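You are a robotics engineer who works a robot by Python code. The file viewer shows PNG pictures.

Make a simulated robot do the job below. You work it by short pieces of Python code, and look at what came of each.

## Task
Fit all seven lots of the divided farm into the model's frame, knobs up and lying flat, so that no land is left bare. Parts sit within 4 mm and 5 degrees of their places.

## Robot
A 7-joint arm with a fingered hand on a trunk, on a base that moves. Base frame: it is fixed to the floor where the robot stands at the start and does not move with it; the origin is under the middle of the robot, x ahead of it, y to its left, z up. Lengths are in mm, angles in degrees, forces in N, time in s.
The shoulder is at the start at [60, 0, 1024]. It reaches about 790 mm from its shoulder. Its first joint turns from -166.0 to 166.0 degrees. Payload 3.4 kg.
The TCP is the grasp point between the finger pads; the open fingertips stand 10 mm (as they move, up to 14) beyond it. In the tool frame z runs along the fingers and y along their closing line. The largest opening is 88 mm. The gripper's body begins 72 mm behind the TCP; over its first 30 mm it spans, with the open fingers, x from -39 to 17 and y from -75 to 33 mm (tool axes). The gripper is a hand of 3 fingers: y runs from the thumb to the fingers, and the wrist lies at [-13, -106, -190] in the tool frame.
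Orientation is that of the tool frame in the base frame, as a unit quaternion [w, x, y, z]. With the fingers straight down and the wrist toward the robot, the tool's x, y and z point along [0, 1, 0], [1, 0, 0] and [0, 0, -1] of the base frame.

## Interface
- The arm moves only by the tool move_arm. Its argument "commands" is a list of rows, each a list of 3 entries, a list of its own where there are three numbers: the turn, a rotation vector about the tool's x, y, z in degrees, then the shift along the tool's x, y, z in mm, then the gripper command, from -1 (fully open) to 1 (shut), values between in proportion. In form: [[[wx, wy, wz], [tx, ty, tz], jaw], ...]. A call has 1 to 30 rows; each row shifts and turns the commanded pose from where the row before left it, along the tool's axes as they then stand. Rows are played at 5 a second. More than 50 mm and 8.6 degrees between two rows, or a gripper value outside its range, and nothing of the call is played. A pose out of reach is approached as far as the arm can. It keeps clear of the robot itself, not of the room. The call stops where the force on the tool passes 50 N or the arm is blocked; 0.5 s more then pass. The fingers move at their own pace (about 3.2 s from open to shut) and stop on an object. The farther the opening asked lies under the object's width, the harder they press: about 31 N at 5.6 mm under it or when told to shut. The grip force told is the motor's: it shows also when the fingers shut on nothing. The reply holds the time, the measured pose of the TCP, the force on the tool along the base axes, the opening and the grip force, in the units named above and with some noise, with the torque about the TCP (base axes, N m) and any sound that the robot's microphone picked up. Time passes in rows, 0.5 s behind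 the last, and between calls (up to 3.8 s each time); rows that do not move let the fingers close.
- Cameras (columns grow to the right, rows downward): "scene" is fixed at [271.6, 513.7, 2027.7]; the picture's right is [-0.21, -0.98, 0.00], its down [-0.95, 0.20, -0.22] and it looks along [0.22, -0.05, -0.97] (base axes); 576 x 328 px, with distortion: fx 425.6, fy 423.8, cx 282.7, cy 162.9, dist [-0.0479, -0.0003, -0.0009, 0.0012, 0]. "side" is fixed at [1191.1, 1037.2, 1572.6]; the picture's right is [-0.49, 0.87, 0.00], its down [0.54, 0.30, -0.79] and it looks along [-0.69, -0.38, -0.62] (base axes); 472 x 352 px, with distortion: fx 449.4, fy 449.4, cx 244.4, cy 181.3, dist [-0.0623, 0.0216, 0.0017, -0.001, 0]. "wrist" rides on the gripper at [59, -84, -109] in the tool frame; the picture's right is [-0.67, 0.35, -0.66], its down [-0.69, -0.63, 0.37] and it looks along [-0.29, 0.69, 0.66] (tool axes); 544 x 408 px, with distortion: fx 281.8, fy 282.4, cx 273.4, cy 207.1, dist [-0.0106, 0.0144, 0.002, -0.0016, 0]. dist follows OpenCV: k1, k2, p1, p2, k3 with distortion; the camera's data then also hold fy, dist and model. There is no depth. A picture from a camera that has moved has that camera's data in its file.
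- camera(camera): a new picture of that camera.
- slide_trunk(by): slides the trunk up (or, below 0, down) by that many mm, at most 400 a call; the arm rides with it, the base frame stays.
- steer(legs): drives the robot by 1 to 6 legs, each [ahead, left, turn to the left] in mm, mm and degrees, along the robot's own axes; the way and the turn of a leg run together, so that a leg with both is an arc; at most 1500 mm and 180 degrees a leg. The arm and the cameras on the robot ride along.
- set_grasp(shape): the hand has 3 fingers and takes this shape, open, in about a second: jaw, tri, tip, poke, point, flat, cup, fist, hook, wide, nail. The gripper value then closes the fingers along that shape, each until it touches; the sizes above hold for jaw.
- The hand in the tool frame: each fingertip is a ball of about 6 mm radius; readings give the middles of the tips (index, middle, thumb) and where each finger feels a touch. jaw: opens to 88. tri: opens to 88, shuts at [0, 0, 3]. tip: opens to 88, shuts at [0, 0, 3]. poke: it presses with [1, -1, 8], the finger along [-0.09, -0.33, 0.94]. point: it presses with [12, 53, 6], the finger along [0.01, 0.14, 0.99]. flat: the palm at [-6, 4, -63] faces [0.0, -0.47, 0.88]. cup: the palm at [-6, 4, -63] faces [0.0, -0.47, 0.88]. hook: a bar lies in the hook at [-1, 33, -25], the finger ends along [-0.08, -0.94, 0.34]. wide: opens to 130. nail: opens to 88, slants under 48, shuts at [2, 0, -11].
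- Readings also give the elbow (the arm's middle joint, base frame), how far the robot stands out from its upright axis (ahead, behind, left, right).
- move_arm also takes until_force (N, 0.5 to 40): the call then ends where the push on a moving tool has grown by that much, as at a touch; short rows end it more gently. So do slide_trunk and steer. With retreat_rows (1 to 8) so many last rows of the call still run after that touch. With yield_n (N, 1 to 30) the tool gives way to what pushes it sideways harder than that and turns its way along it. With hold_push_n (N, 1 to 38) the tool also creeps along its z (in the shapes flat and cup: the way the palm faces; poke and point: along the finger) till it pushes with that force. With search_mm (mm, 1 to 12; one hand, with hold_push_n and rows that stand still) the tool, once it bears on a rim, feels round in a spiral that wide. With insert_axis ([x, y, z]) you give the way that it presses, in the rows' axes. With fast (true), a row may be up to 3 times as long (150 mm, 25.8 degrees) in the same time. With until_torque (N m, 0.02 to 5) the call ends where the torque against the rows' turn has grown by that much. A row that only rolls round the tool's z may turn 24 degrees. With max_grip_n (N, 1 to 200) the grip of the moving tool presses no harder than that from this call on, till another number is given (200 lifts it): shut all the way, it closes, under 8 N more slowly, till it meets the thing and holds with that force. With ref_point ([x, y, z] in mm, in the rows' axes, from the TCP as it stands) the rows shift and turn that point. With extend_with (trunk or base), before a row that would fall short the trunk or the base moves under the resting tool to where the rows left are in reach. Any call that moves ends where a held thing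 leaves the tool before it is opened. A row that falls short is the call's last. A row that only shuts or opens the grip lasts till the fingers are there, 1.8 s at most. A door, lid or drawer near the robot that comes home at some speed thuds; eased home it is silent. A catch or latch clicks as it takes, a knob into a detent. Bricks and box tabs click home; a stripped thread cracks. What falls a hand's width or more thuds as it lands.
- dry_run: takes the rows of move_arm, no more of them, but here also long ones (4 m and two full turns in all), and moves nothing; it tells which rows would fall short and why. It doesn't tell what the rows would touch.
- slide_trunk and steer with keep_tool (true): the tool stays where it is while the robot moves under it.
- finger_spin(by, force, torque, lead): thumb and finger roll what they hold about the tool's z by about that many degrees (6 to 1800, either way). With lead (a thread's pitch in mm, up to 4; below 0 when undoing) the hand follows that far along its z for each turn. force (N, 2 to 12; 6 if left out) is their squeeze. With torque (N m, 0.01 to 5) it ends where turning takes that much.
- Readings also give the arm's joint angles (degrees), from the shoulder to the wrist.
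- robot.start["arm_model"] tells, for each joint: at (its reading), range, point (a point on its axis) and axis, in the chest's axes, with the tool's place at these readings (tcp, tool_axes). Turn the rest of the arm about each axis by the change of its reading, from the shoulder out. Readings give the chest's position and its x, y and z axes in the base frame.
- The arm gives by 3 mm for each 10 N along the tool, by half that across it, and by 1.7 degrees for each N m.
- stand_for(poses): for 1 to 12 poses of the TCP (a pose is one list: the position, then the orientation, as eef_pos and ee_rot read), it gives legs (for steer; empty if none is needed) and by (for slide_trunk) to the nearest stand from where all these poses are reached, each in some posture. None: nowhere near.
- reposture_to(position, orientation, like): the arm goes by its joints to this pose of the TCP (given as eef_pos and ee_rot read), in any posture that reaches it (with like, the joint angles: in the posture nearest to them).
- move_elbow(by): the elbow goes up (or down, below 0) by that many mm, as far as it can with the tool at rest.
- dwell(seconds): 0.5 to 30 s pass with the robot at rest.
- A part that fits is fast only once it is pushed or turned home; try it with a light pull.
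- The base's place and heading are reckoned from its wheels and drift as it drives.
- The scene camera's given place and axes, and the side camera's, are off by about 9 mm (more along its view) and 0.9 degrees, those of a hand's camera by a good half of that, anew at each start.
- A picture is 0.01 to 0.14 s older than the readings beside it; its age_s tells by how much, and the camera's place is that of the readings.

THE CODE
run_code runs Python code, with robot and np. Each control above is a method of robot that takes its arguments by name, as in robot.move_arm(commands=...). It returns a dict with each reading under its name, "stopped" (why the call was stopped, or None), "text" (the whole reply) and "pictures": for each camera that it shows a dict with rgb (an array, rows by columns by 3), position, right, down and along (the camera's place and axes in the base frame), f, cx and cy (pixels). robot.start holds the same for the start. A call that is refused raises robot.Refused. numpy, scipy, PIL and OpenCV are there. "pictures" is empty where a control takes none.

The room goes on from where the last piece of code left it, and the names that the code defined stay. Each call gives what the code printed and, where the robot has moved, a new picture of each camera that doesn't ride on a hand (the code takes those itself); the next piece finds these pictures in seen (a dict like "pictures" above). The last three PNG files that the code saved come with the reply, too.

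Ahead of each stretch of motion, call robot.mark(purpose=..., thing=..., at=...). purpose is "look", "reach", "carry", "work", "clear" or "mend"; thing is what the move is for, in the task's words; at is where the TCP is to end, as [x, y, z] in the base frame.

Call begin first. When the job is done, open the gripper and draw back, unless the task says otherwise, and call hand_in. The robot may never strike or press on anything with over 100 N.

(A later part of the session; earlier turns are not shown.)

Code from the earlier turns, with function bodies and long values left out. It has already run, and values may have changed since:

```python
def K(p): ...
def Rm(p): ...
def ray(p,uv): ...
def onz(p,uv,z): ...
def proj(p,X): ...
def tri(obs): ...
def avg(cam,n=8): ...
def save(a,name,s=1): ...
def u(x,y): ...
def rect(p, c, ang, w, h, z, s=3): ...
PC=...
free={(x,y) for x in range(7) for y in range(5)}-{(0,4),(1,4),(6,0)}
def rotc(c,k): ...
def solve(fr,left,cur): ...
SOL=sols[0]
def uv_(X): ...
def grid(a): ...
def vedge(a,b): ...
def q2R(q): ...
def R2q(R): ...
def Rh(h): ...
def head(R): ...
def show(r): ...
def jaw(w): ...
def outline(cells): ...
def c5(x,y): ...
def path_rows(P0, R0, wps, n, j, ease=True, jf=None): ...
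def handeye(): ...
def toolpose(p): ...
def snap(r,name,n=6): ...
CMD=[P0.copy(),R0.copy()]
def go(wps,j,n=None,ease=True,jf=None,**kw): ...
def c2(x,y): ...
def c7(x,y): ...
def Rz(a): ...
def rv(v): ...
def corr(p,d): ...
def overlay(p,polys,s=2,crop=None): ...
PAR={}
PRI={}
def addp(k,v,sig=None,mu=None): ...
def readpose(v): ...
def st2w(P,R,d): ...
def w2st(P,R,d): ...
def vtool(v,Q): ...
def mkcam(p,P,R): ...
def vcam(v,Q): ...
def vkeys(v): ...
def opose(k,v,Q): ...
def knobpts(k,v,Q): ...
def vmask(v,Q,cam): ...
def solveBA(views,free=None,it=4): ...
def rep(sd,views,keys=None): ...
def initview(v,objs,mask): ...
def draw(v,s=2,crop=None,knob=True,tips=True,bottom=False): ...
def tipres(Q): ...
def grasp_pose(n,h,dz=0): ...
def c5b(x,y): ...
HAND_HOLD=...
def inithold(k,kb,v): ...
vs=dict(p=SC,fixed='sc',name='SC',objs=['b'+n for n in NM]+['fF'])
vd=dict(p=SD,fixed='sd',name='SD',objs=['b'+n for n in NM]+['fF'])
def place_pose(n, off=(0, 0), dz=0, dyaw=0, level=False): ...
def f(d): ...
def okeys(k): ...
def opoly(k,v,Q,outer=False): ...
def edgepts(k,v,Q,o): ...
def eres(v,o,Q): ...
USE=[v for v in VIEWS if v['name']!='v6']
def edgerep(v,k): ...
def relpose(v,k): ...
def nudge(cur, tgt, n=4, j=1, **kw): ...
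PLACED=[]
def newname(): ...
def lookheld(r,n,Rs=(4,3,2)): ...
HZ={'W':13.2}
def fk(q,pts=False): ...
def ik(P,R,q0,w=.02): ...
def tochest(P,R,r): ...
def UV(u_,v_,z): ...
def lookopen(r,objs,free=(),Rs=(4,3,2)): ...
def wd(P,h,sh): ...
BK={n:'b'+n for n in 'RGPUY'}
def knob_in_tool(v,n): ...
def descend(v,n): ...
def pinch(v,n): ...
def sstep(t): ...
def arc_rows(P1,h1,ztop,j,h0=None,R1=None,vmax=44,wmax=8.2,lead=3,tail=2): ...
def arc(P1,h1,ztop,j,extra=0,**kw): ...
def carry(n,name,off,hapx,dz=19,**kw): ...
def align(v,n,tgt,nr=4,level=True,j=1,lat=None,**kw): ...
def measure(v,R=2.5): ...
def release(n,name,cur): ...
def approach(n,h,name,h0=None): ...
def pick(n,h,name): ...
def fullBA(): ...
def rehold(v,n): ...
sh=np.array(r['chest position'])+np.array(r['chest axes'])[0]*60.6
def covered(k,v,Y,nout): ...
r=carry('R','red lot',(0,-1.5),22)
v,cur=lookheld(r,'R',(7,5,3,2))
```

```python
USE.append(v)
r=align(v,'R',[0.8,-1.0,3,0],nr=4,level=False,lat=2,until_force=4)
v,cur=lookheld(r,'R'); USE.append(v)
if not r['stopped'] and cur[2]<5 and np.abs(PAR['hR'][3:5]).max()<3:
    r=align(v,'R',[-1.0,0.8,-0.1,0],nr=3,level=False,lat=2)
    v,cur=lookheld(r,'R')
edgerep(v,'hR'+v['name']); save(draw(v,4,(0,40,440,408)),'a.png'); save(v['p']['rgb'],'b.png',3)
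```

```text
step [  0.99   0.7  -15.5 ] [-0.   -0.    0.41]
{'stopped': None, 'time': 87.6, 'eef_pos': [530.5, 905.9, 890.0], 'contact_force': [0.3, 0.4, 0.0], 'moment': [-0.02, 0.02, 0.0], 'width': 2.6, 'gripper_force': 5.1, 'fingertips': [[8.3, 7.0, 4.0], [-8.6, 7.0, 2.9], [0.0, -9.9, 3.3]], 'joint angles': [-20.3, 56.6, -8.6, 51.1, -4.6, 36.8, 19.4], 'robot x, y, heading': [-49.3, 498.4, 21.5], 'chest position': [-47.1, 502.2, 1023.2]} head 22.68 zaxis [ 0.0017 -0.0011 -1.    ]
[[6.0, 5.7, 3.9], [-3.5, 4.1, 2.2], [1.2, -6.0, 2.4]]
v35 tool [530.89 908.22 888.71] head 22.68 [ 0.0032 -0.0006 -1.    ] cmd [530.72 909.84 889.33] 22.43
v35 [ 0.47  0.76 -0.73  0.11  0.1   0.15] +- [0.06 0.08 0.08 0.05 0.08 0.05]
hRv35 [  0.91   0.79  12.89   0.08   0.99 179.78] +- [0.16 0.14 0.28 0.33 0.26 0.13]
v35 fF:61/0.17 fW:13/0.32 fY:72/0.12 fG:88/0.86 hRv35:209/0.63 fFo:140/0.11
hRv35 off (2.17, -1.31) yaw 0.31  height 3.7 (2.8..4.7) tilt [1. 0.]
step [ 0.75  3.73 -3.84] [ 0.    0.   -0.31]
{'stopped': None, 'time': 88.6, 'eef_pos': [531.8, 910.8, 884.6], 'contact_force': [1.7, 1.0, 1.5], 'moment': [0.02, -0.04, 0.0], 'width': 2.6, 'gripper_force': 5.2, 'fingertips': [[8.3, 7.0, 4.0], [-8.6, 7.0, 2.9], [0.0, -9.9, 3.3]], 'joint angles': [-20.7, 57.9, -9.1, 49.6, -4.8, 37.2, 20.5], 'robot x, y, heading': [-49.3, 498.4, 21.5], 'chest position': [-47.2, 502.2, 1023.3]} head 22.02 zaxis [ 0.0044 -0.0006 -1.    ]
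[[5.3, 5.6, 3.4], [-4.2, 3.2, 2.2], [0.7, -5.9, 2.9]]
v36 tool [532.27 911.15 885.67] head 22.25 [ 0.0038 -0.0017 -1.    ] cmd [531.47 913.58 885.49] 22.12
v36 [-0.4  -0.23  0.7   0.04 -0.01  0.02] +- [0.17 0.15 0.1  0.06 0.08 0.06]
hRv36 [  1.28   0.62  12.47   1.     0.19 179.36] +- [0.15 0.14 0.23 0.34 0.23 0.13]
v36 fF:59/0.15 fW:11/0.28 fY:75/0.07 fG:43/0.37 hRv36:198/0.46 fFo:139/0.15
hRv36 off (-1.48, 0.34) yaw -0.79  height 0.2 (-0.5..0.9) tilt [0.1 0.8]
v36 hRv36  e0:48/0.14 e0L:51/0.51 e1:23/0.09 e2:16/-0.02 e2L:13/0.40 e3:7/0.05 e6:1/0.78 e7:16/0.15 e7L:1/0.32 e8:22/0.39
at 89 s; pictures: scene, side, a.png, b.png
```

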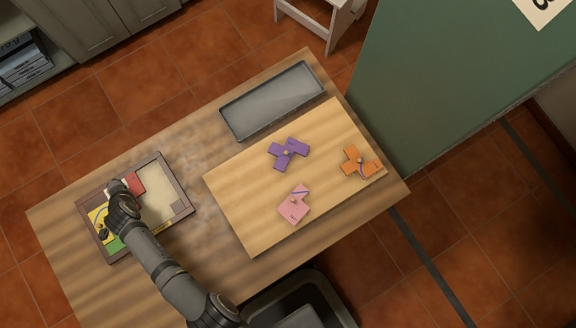

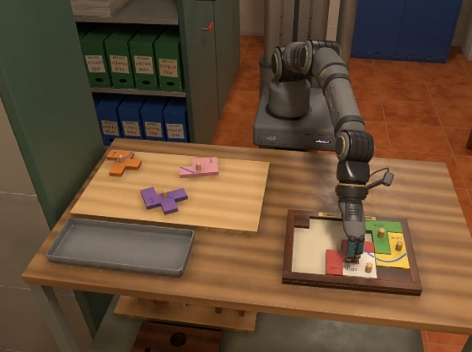

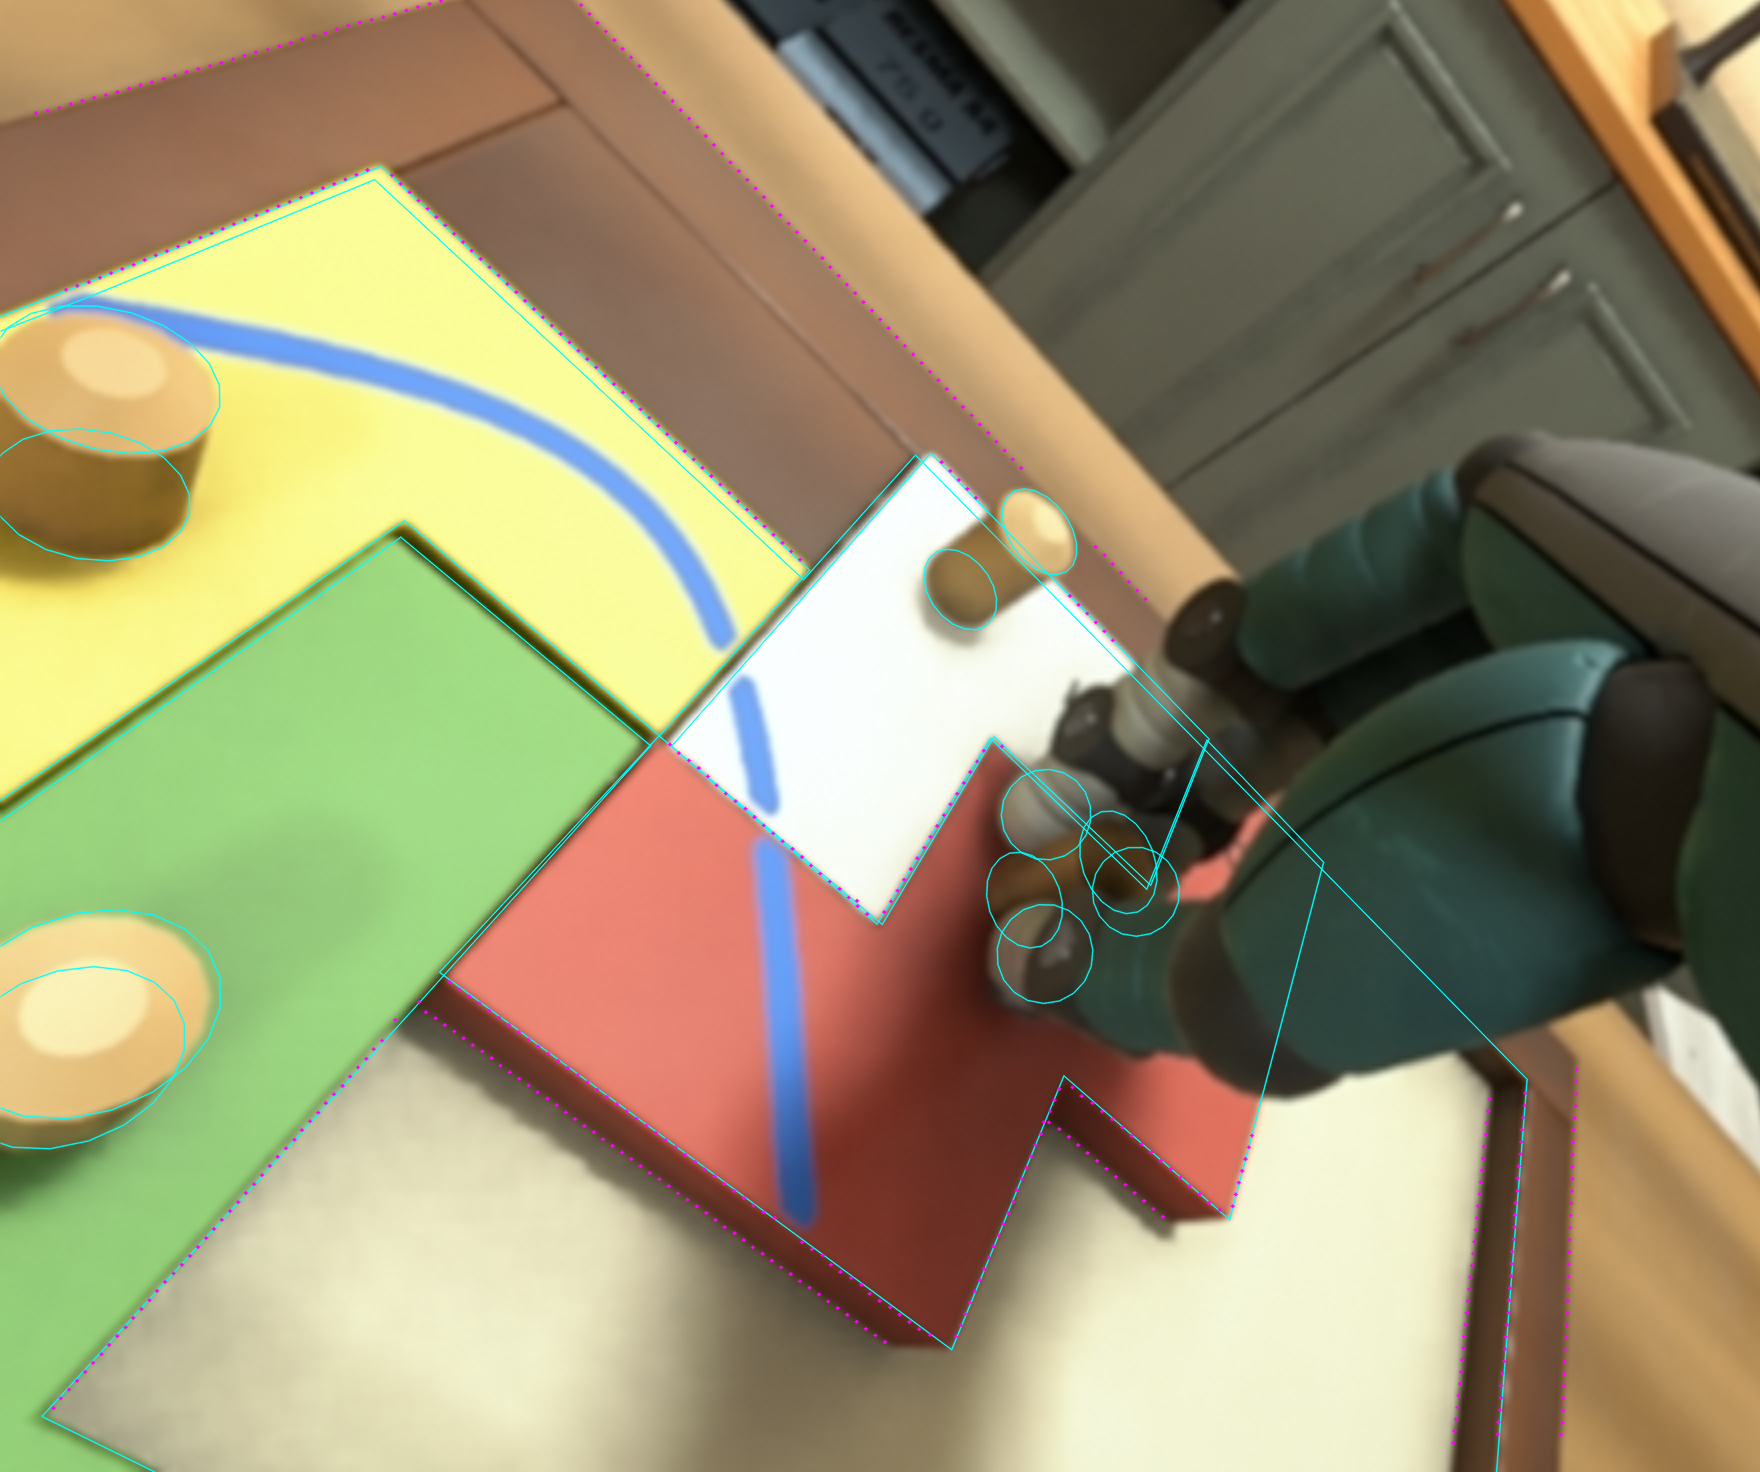

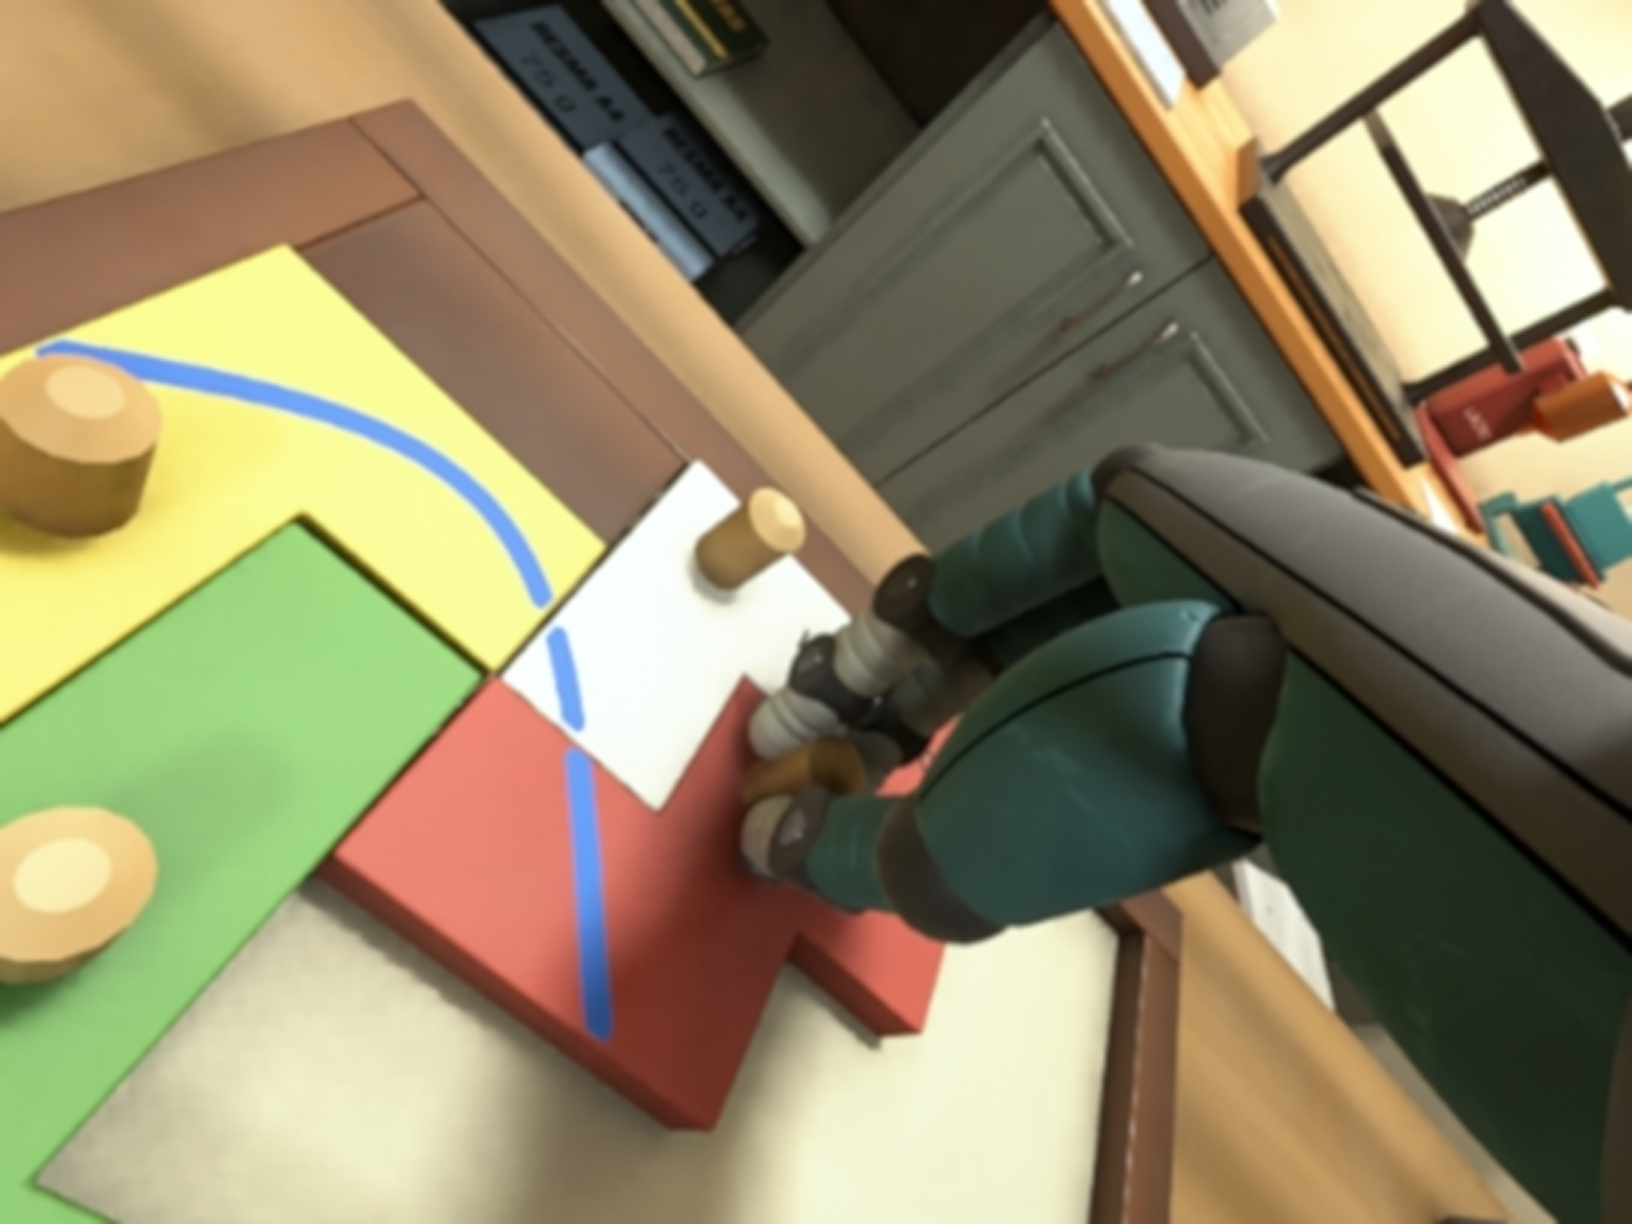

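```python
USE.append(v)
v=release('R','red lot',cur); save(draw(v,3),'a.png'); fullBA()
r,v=pick('O',-40,'orange lot')
```

```text
{'stopped': None, 'time': 90.0, 'eef_pos': [532.1, 911.4, 885.2], 'contact_force': [-0.4, 0.5, 0.4], 'moment': [0.03, 0.02, 0.0], 'width': 29.5, 'gripper_force': 0.0, 'fingertips': [[8.4, 21.7, 3.1], [-8.5, 21.4, 4.1], [-0.1, -22.0, 2.9]], 'joint angles': [-20.7, 57.9, -9.1, 49.7, -4.8, 37.1, 20.5], 'robot x, y, heading': [-49.3, 498.4, 21.5], 'chest position': [-47.2, 502.2, 1023.2]} head 22.02 zaxis [ 0.005  -0.0034 -1.    ]
v37 tool [530.98 910.   884.13] head 22.15 [ 0.0031 -0.0019 -1.    ] cmd [531.47 913.58 885.49] 22.12
fR [-0.99  0.31 -0.72] +- [0.17 0.2  0.13]
v37 [-0.87 -0.99 -0.64  0.07  0.02  0.07] +- [0.17 0.15 0.1  0.06 0.07 0.06]
v37 fF:59/0.19 fW:9/0.27 fY:74/0.06 fG:47/0.44 fR:78/0.12 fFo:138/0.17
he [0.99 0.52 2.03 0.01 0.11 0.57] +- [0.17 0.16 0.17 0.04 0.04 0.04]
gap [0.53] +- [0.02]
zb [874.67] +- [0.29]
st3 [-1.8   2.52  0.51 -0.02  0.02  0.03] +- [0.56 0.44 0.33 0.03 0.04 0.06]
fF [498.27 900.   -67.7 ] +- [0.75 0.51 0.09]
zf [869.8] +- [0.38]
zp [873.05] +- [0.39]
fgap [0.49] +- [0.12]
fW [ 0.19  0.32 -0.13] +- [0.17 0.18 0.12]
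fY [-0.68  0.52 -0.09] +- [0.14 0.18 0.07]
fG [-0.77 -0.41  0.38] +- [0.16 0.2  0.11]
fR [-1.17  0.41 -0.72] +- [0.22 0.26 0.14]
v36 fF:59/0.11 fW:11/0.23 fY:75/0.04 fG:43/0.16 hRv36:198/0.42 fFo:139/0.10
v37 fF:59/0.14 fW:9/0.25 fY:74/0.04 fG:47/0.19 fR:78/0.11 fFo:138/0.09
19 rows
{'stopped': None, 'time': 95.0, 'eef_pos': [505.3, 259.2, 912.3], 'contact_force': [0.6, 0.1, 0.3], 'moment': [0.0, -0.02, -0.02], 'width': 29.9, 'gripper_force': 0.1, 'fingertips': [[9.1, 20.9, 2.8], [-8.5, 21.4, 4.1], [-0.1, -22.0, 2.9]], 'joint angles': [30.7, 34.6, -23.3, 86.8, 9.0, 24.5, 8.2], 'robot x, y, heading': [-49.3, 498.4, 21.5], 'chest position': [-47.4, 501.0, 1023.4]} head -39.69 zaxis [ 0.0026 -0.0054 -1.    ]
None
v38 tool [505.26 260.14 912.5 ] head -39.86 [ 0.0012 -0.0051 -1.    ] cmd [504.21 261.41 913.01] -40.00
bO2 [501.57 264.17 -68.88] +- [0.79 0.8  0.14]
v38 [ 0.04 -0.   -0.14  0.02  0.03 -0.  ] +- [0.79 0.79 0.22 0.1  0.09 0.1 ]
v38 bO2:159/0.13
step [ 0.06 -3.45 25.13]
{'stopped': None, 'time': 96.1, 'eef_pos': [502.8, 261.9, 887.8], 'contact_force': [-0.4, 0.1, 0.5], 'moment': [0.01, 0.04, 0.02], 'width': 29.9, 'gripper_force': 0.0, 'fingertips': [[9.1, 20.9, 2.8], [-8.5, 21.4, 4.1], [-0.1, -22.0, 2.9]], 'joint angles': [31.0, 36.0, -22.5, 89.6, 9.6, 20.5, 8.0], 'robot x, y, heading': [-49.3, 498.4, 21.5], 'chest position': [-47.4, 501.0, 1023.4]} head -39.69 zaxis [-0.0001 -0.0045 -1.    ]
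v39 tool [500.51 263.01 888.23] head -39.87 [ 0.0022 -0.0042 -1.    ] cmd [501.61 263.67 887.87] -40.00
bO2 [503.29 264.41 -68.86] +- [0.79 0.8  0.14]
v39 [-0.   -0.01 -0.58  0.01  0.04 -0.  ] +- [0.79 0.79 0.19 0.09 0.09 0.1 ]
v39 bO2:150/0.17
knob in tool [ 1.33  1.52 13.22]
{'stopped': None, 'time': 97.7, 'eef_pos': [503.9, 261.2, 888.1], 'contact_force': [-0.3, -0.7, -0.7], 'moment': [-0.04, -0.02, 0.01], 'width': 5.9, 'gripper_force': 4.9, 'fingertips': [[7.1, 12.6, 3.3], [-7.2, 5.0, 3.2], [0.5, -9.1, 1.7]], 'joint angles': [31.1, 36.4, -22.5, 89.1, 9.7, 20.5, 8.0], 'robot x, y, heading': [-49.3, 498.4, 21.5], 'chest position': [-47.4, 501.0, 1023.4]} head -39.69 zaxis [ 0.0026 -0.0054 -1.    ]
[[6.1, 7.6, 3.0], [-2.7, 4.3, 2.8], [0.7, -4.5, 1.9]]
v40 tool [502.91 262.13 886.32] head -39.83 [ 0.0015 -0.0049 -1.    ] cmd [503.31 263.32 887.87] -40.00
v40 [ 0.  0.  0.  0. -0.  0.] +- [0.5 0.5 0.5 0.1 0.1 0.1]
hOv40 [   0.93    1.25   13.01   -0.19    0.36 -120.5 ] +- [0.32 0.2  0.27 0.39 0.66 0.48]
v40 hOv40:168/0.26
at 98 s; pictures: scene, side, a.png, b.png, c.png
```

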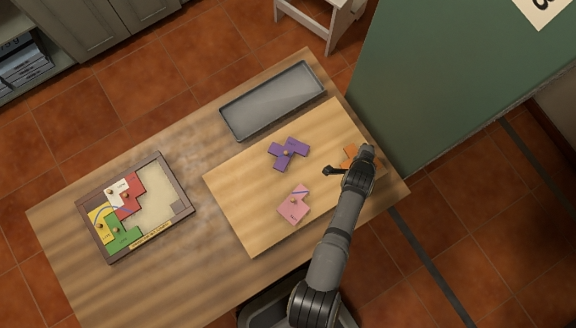

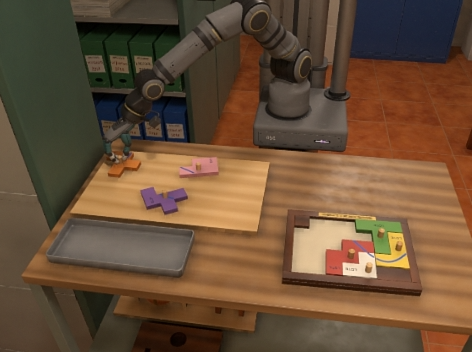

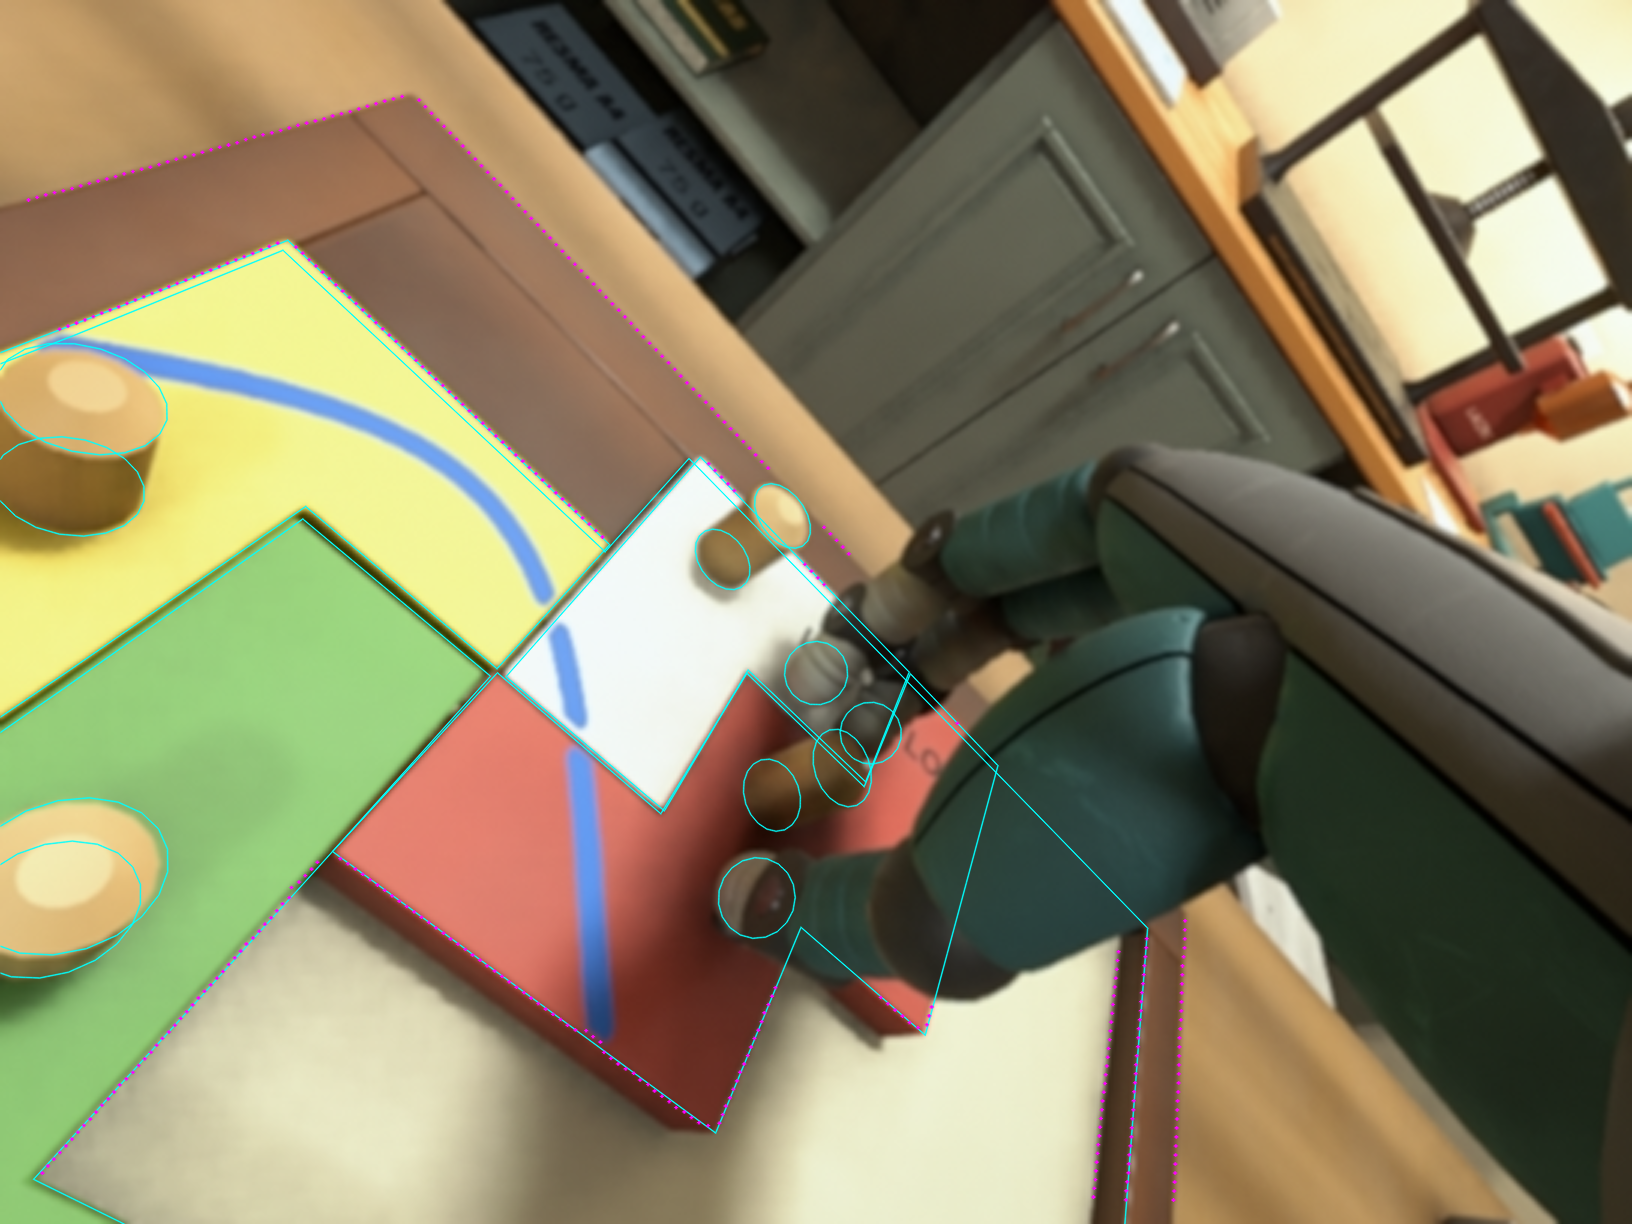

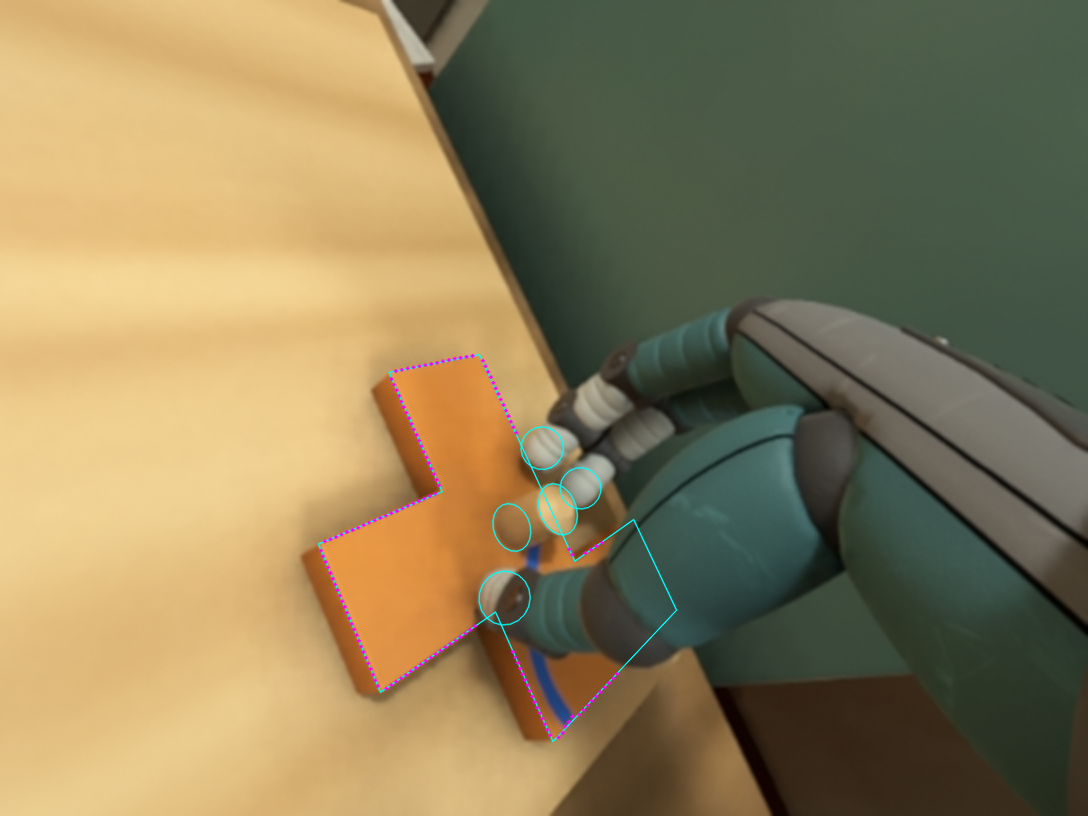

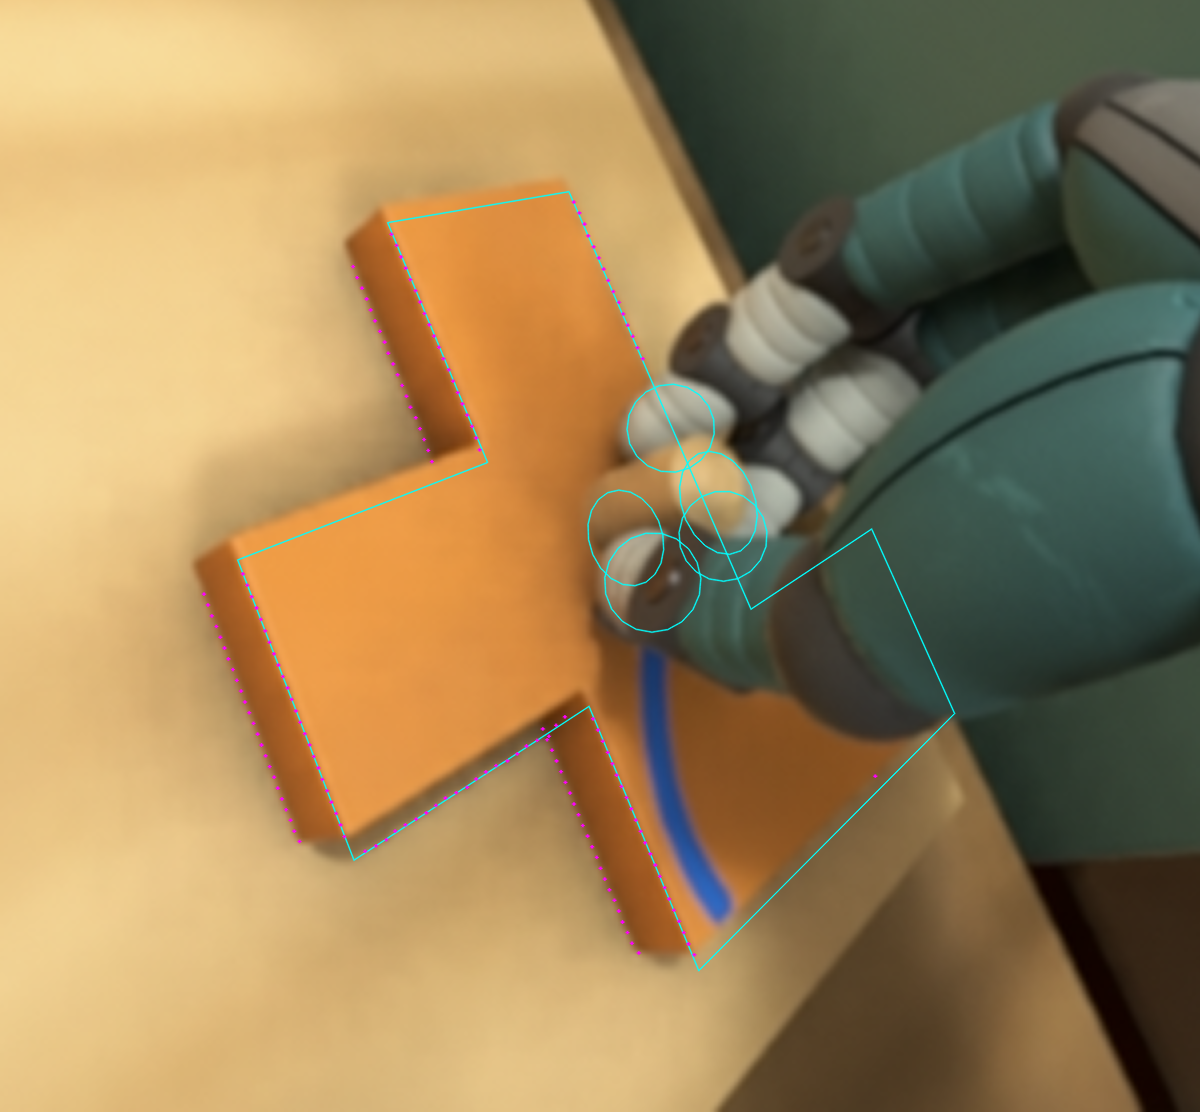

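```python
def rehold(v,n):
    k='h'+n+v['name']; q=PAR['h'+n].copy(); addp(k,q,[1.5,1.5,.35,5,5,4],np.r_[q[:2],HZ[n],q[3],q[4],q[5]]); v['objs']=[o for o in v['objs'] if o[0]!='h']+[k]; return k
def fitheld(x,n,Rs=(4,3,2,2)):
    k=rehold(x,n)
    for R_ in Rs:
        measure(x,R_); sd=solveBA([x],free=[x['name'],k])
    rep(sd,[x]); PAR['h'+n]=PAR[k].copy()
PAR['hO'][:2]=[3,2.2]; v['mask']=[HAND_HOLD,HAND_HOLD+[0,-4]]; fitheld(v,'O')
r=robot.dwell(seconds=1.0); show(r); print(r.get('touch'))
x=snap(r,newname()); initview(x,[],HAND_HOLD); x['mask']=v['mask']; fitheld(x,'O'); save(draw(x,4,(100,130,400,408)),'c.png')
```

```text
v40 [ 0.  0.  0.  0. -0.  0.] +- [0.5 0.5 0.5 0.1 0.1 0.1]
hOv40 [   3.      2.36   12.88   -0.03    0.28 -120.6 ] +- [0.1  0.12 0.17 0.23 0.22 0.13]
v40 hOv40:224/0.22
{'stopped': None, 'time': 98.7, 'eef_pos': [504.0, 261.2, 888.2], 'contact_force': [-0.9, 0.2, -0.5], 'moment': [0.02, -0.06, 0.05], 'width': 5.9, 'gripper_force': 4.5, 'fingertips': [[8.0, 11.4, 4.0], [-7.2, 5.0, 3.2], [0.5, -9.1, 1.7]], 'joint angles': [31.1, 36.4, -22.5, 89.1, 9.7, 20.5, 8.0], 'robot x, y, heading': [-49.3, 498.4, 21.5], 'chest position': [-47.4, 501.0, 1023.4]} head -39.69 zaxis [ 0.0026 -0.0054 -1.    ]
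[[6.5, 7.7, 4.0], [-3.1, 3.7, 3.1], [1.0, -4.4, 2.2]]
v41 tool [502.95 262.09 886.47] head -39.83 [ 0.0017 -0.005  -1.    ] cmd [503.31 263.32 887.87] -40.00
v41 [-0. -0.  0. -0. -0.  0.] +- [0.5 0.5 0.5 0.1 0.1 0.1]
hOv41 [   2.96    2.31   12.97   -0.06    0.29 -120.55] +- [0.1  0.12 0.17 0.24 0.22 0.13]
v41 hOv41:223/0.22
at 99 s; pictures: scene, side, c.png
```

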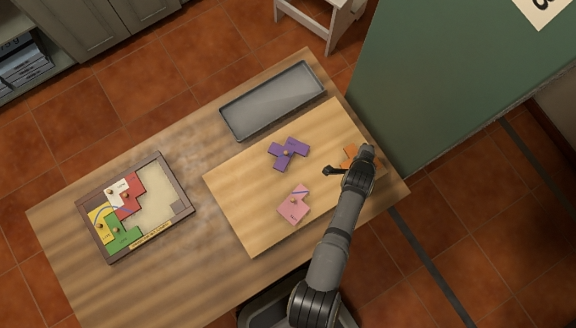

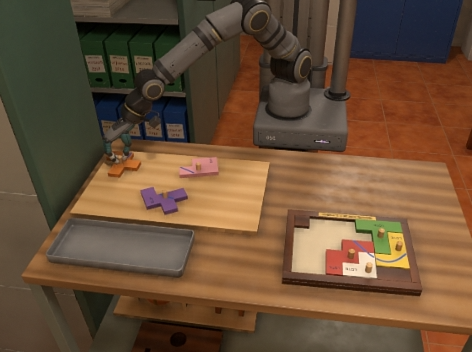

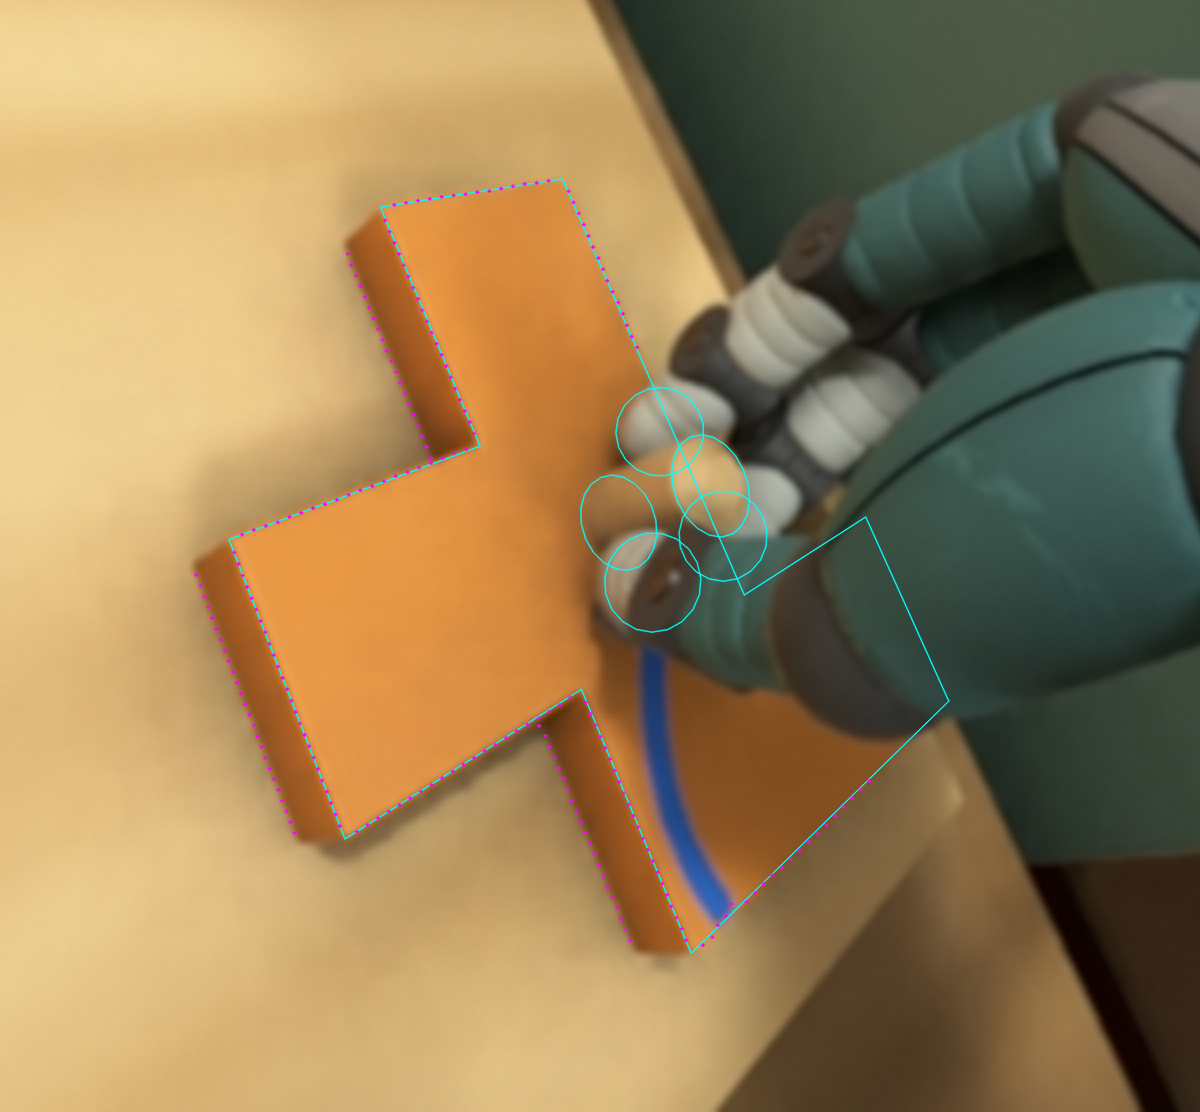

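```python
MASKS=v['mask']
def lookheld(r,n,Rs=(4,3,2)):
    v=snap(r,newname()); initview(v,['fF']+['f'+m for m in PLACED],HAND_HOLD); v['mask']=MASKS; PRI[v['name']]=(np.zeros(6),np.array([1.]*3+[.1]*3)); fitheld(v,n,Rs)
    return v,relpose(v,'h'+n+v['name'])
robot.mark(purpose='carry',thing='orange lot',at=list(map(float,place_pose('O')[0].round(1))))
r=go([(CMD[0]+[0,0,16],-40)],1,n=2); print(r.get('touch'))
x=snap(r,newname()); initview(x,[],HAND_HOLD); x['mask']=MASKS; fitheld(x,'O')
assert PAR['hO'][0]<3.7 and len(r.get('touch'))==3 and np.abs(PAR['hO'][3:5]).max()<6
r=carry('O','orange lot',(0,0),52,lead=2,vmax=40)
v,cur=lookheld(r,'O',(7,5,3,2)); edgerep(v,'hO'+v['name']); save(draw(v,3),'a.png')
```

```text
{'stopped': None, 'time': 99.6, 'eef_pos': [504.0, 260.9, 903.2], 'contact_force': [-0.2, -0.8, -0.1], 'moment': [-0.01, -0.01, -0.02], 'width': 6.5, 'gripper_force': 5.5, 'fingertips': [[6.4, 10.2, 2.8], [-7.2, 5.0, 3.2], [0.5, -9.1, 1.7]], 'joint angles': [30.7, 34.7, -23.1, 88.4, 9.1, 22.8, 8.1], 'robot x, y, heading': [-49.3, 498.4, 21.5], 'chest position': [-47.4, 501.0, 1023.4]} head -39.69 zaxis [ 0.0026 -0.0054 -1.    ]
[[5.6, 6.7, 2.4], [-2.2, 3.3, 3.4], [0.8, -5.3, 2.9]]
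v42 tool [503.37 263.39 903.69] head -39.77 [ 0.0036 -0.0039 -1.    ] cmd [503.31 263.32 903.87] -40.00
v42 [-0. -0. -0. -0. -0. -0.] +- [0.5 0.5 0.5 0.1 0.1 0.1]
hOv42 [   3.07    1.35   12.68    1.96    2.01 -118.43] +- [0.1  0.12 0.17 0.22 0.19 0.12]
v42 hOv42:222/0.21
23 rows
{'stopped': None, 'time': 105.3, 'eef_pos': [471.1, 877.4, 904.7], 'contact_force': [-0.5, -0.3, -0.7], 'moment': [-0.02, -0.01, 0.04], 'width': 5.0, 'gripper_force': 3.4, 'fingertips': [[8.1, 11.2, 4.4], [-8.1, 5.5, 2.4], [0.0, -9.9, 1.9]], 'joint angles': [-1.4, 40.2, 15.1, 77.4, 4.3, 28.2, -22.6], 'robot x, y, heading': [-49.3, 498.4, 21.5], 'chest position': [-47.8, 500.4, 1023.6]} head 50.95 zaxis [-0.0019  0.0007 -1.    ]
[[6.5, 7.0, 3.0], [-3.1, 3.4, 2.4], [1.2, -4.3, 2.9]]
v43 tool [470.57 878.19 905.01] head 51.02 [-0.0024  0.0014 -1.    ] cmd [470.22 881.58 904.28] 50.69
v43 [-0.45  0.72  0.03 -0.05  0.03  0.03] +- [0.13 0.2  0.15 0.06 0.07 0.07]
hOv43 [   3.51    1.35   12.86    1.72    2.61 -115.82] +- [0.09 0.12 0.14 0.22 0.18 0.1 ]
v43 fF:75/0.36 fW:6/0.29 fY:52/0.09 fG:27/0.23 hOv43:223/0.25 fFo:149/0.16
hOv43 off (2.76, -1.56) yaw 2.91  height 19.3 (15.3..22.2) tilt [1.5 2.9]
v43 hOv43  e0:21/-0.03 e1:21/-0.12 e1L:20/0.36 e2:18/0.05 e5:17/0.05 e6:13/0.01 e7:21/-0.06 e7L:21/0.40 e8:21/0.09 e9:25/0.23 e9L:25/0.43
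at 105 s; pictures: scene, side, a.png
```

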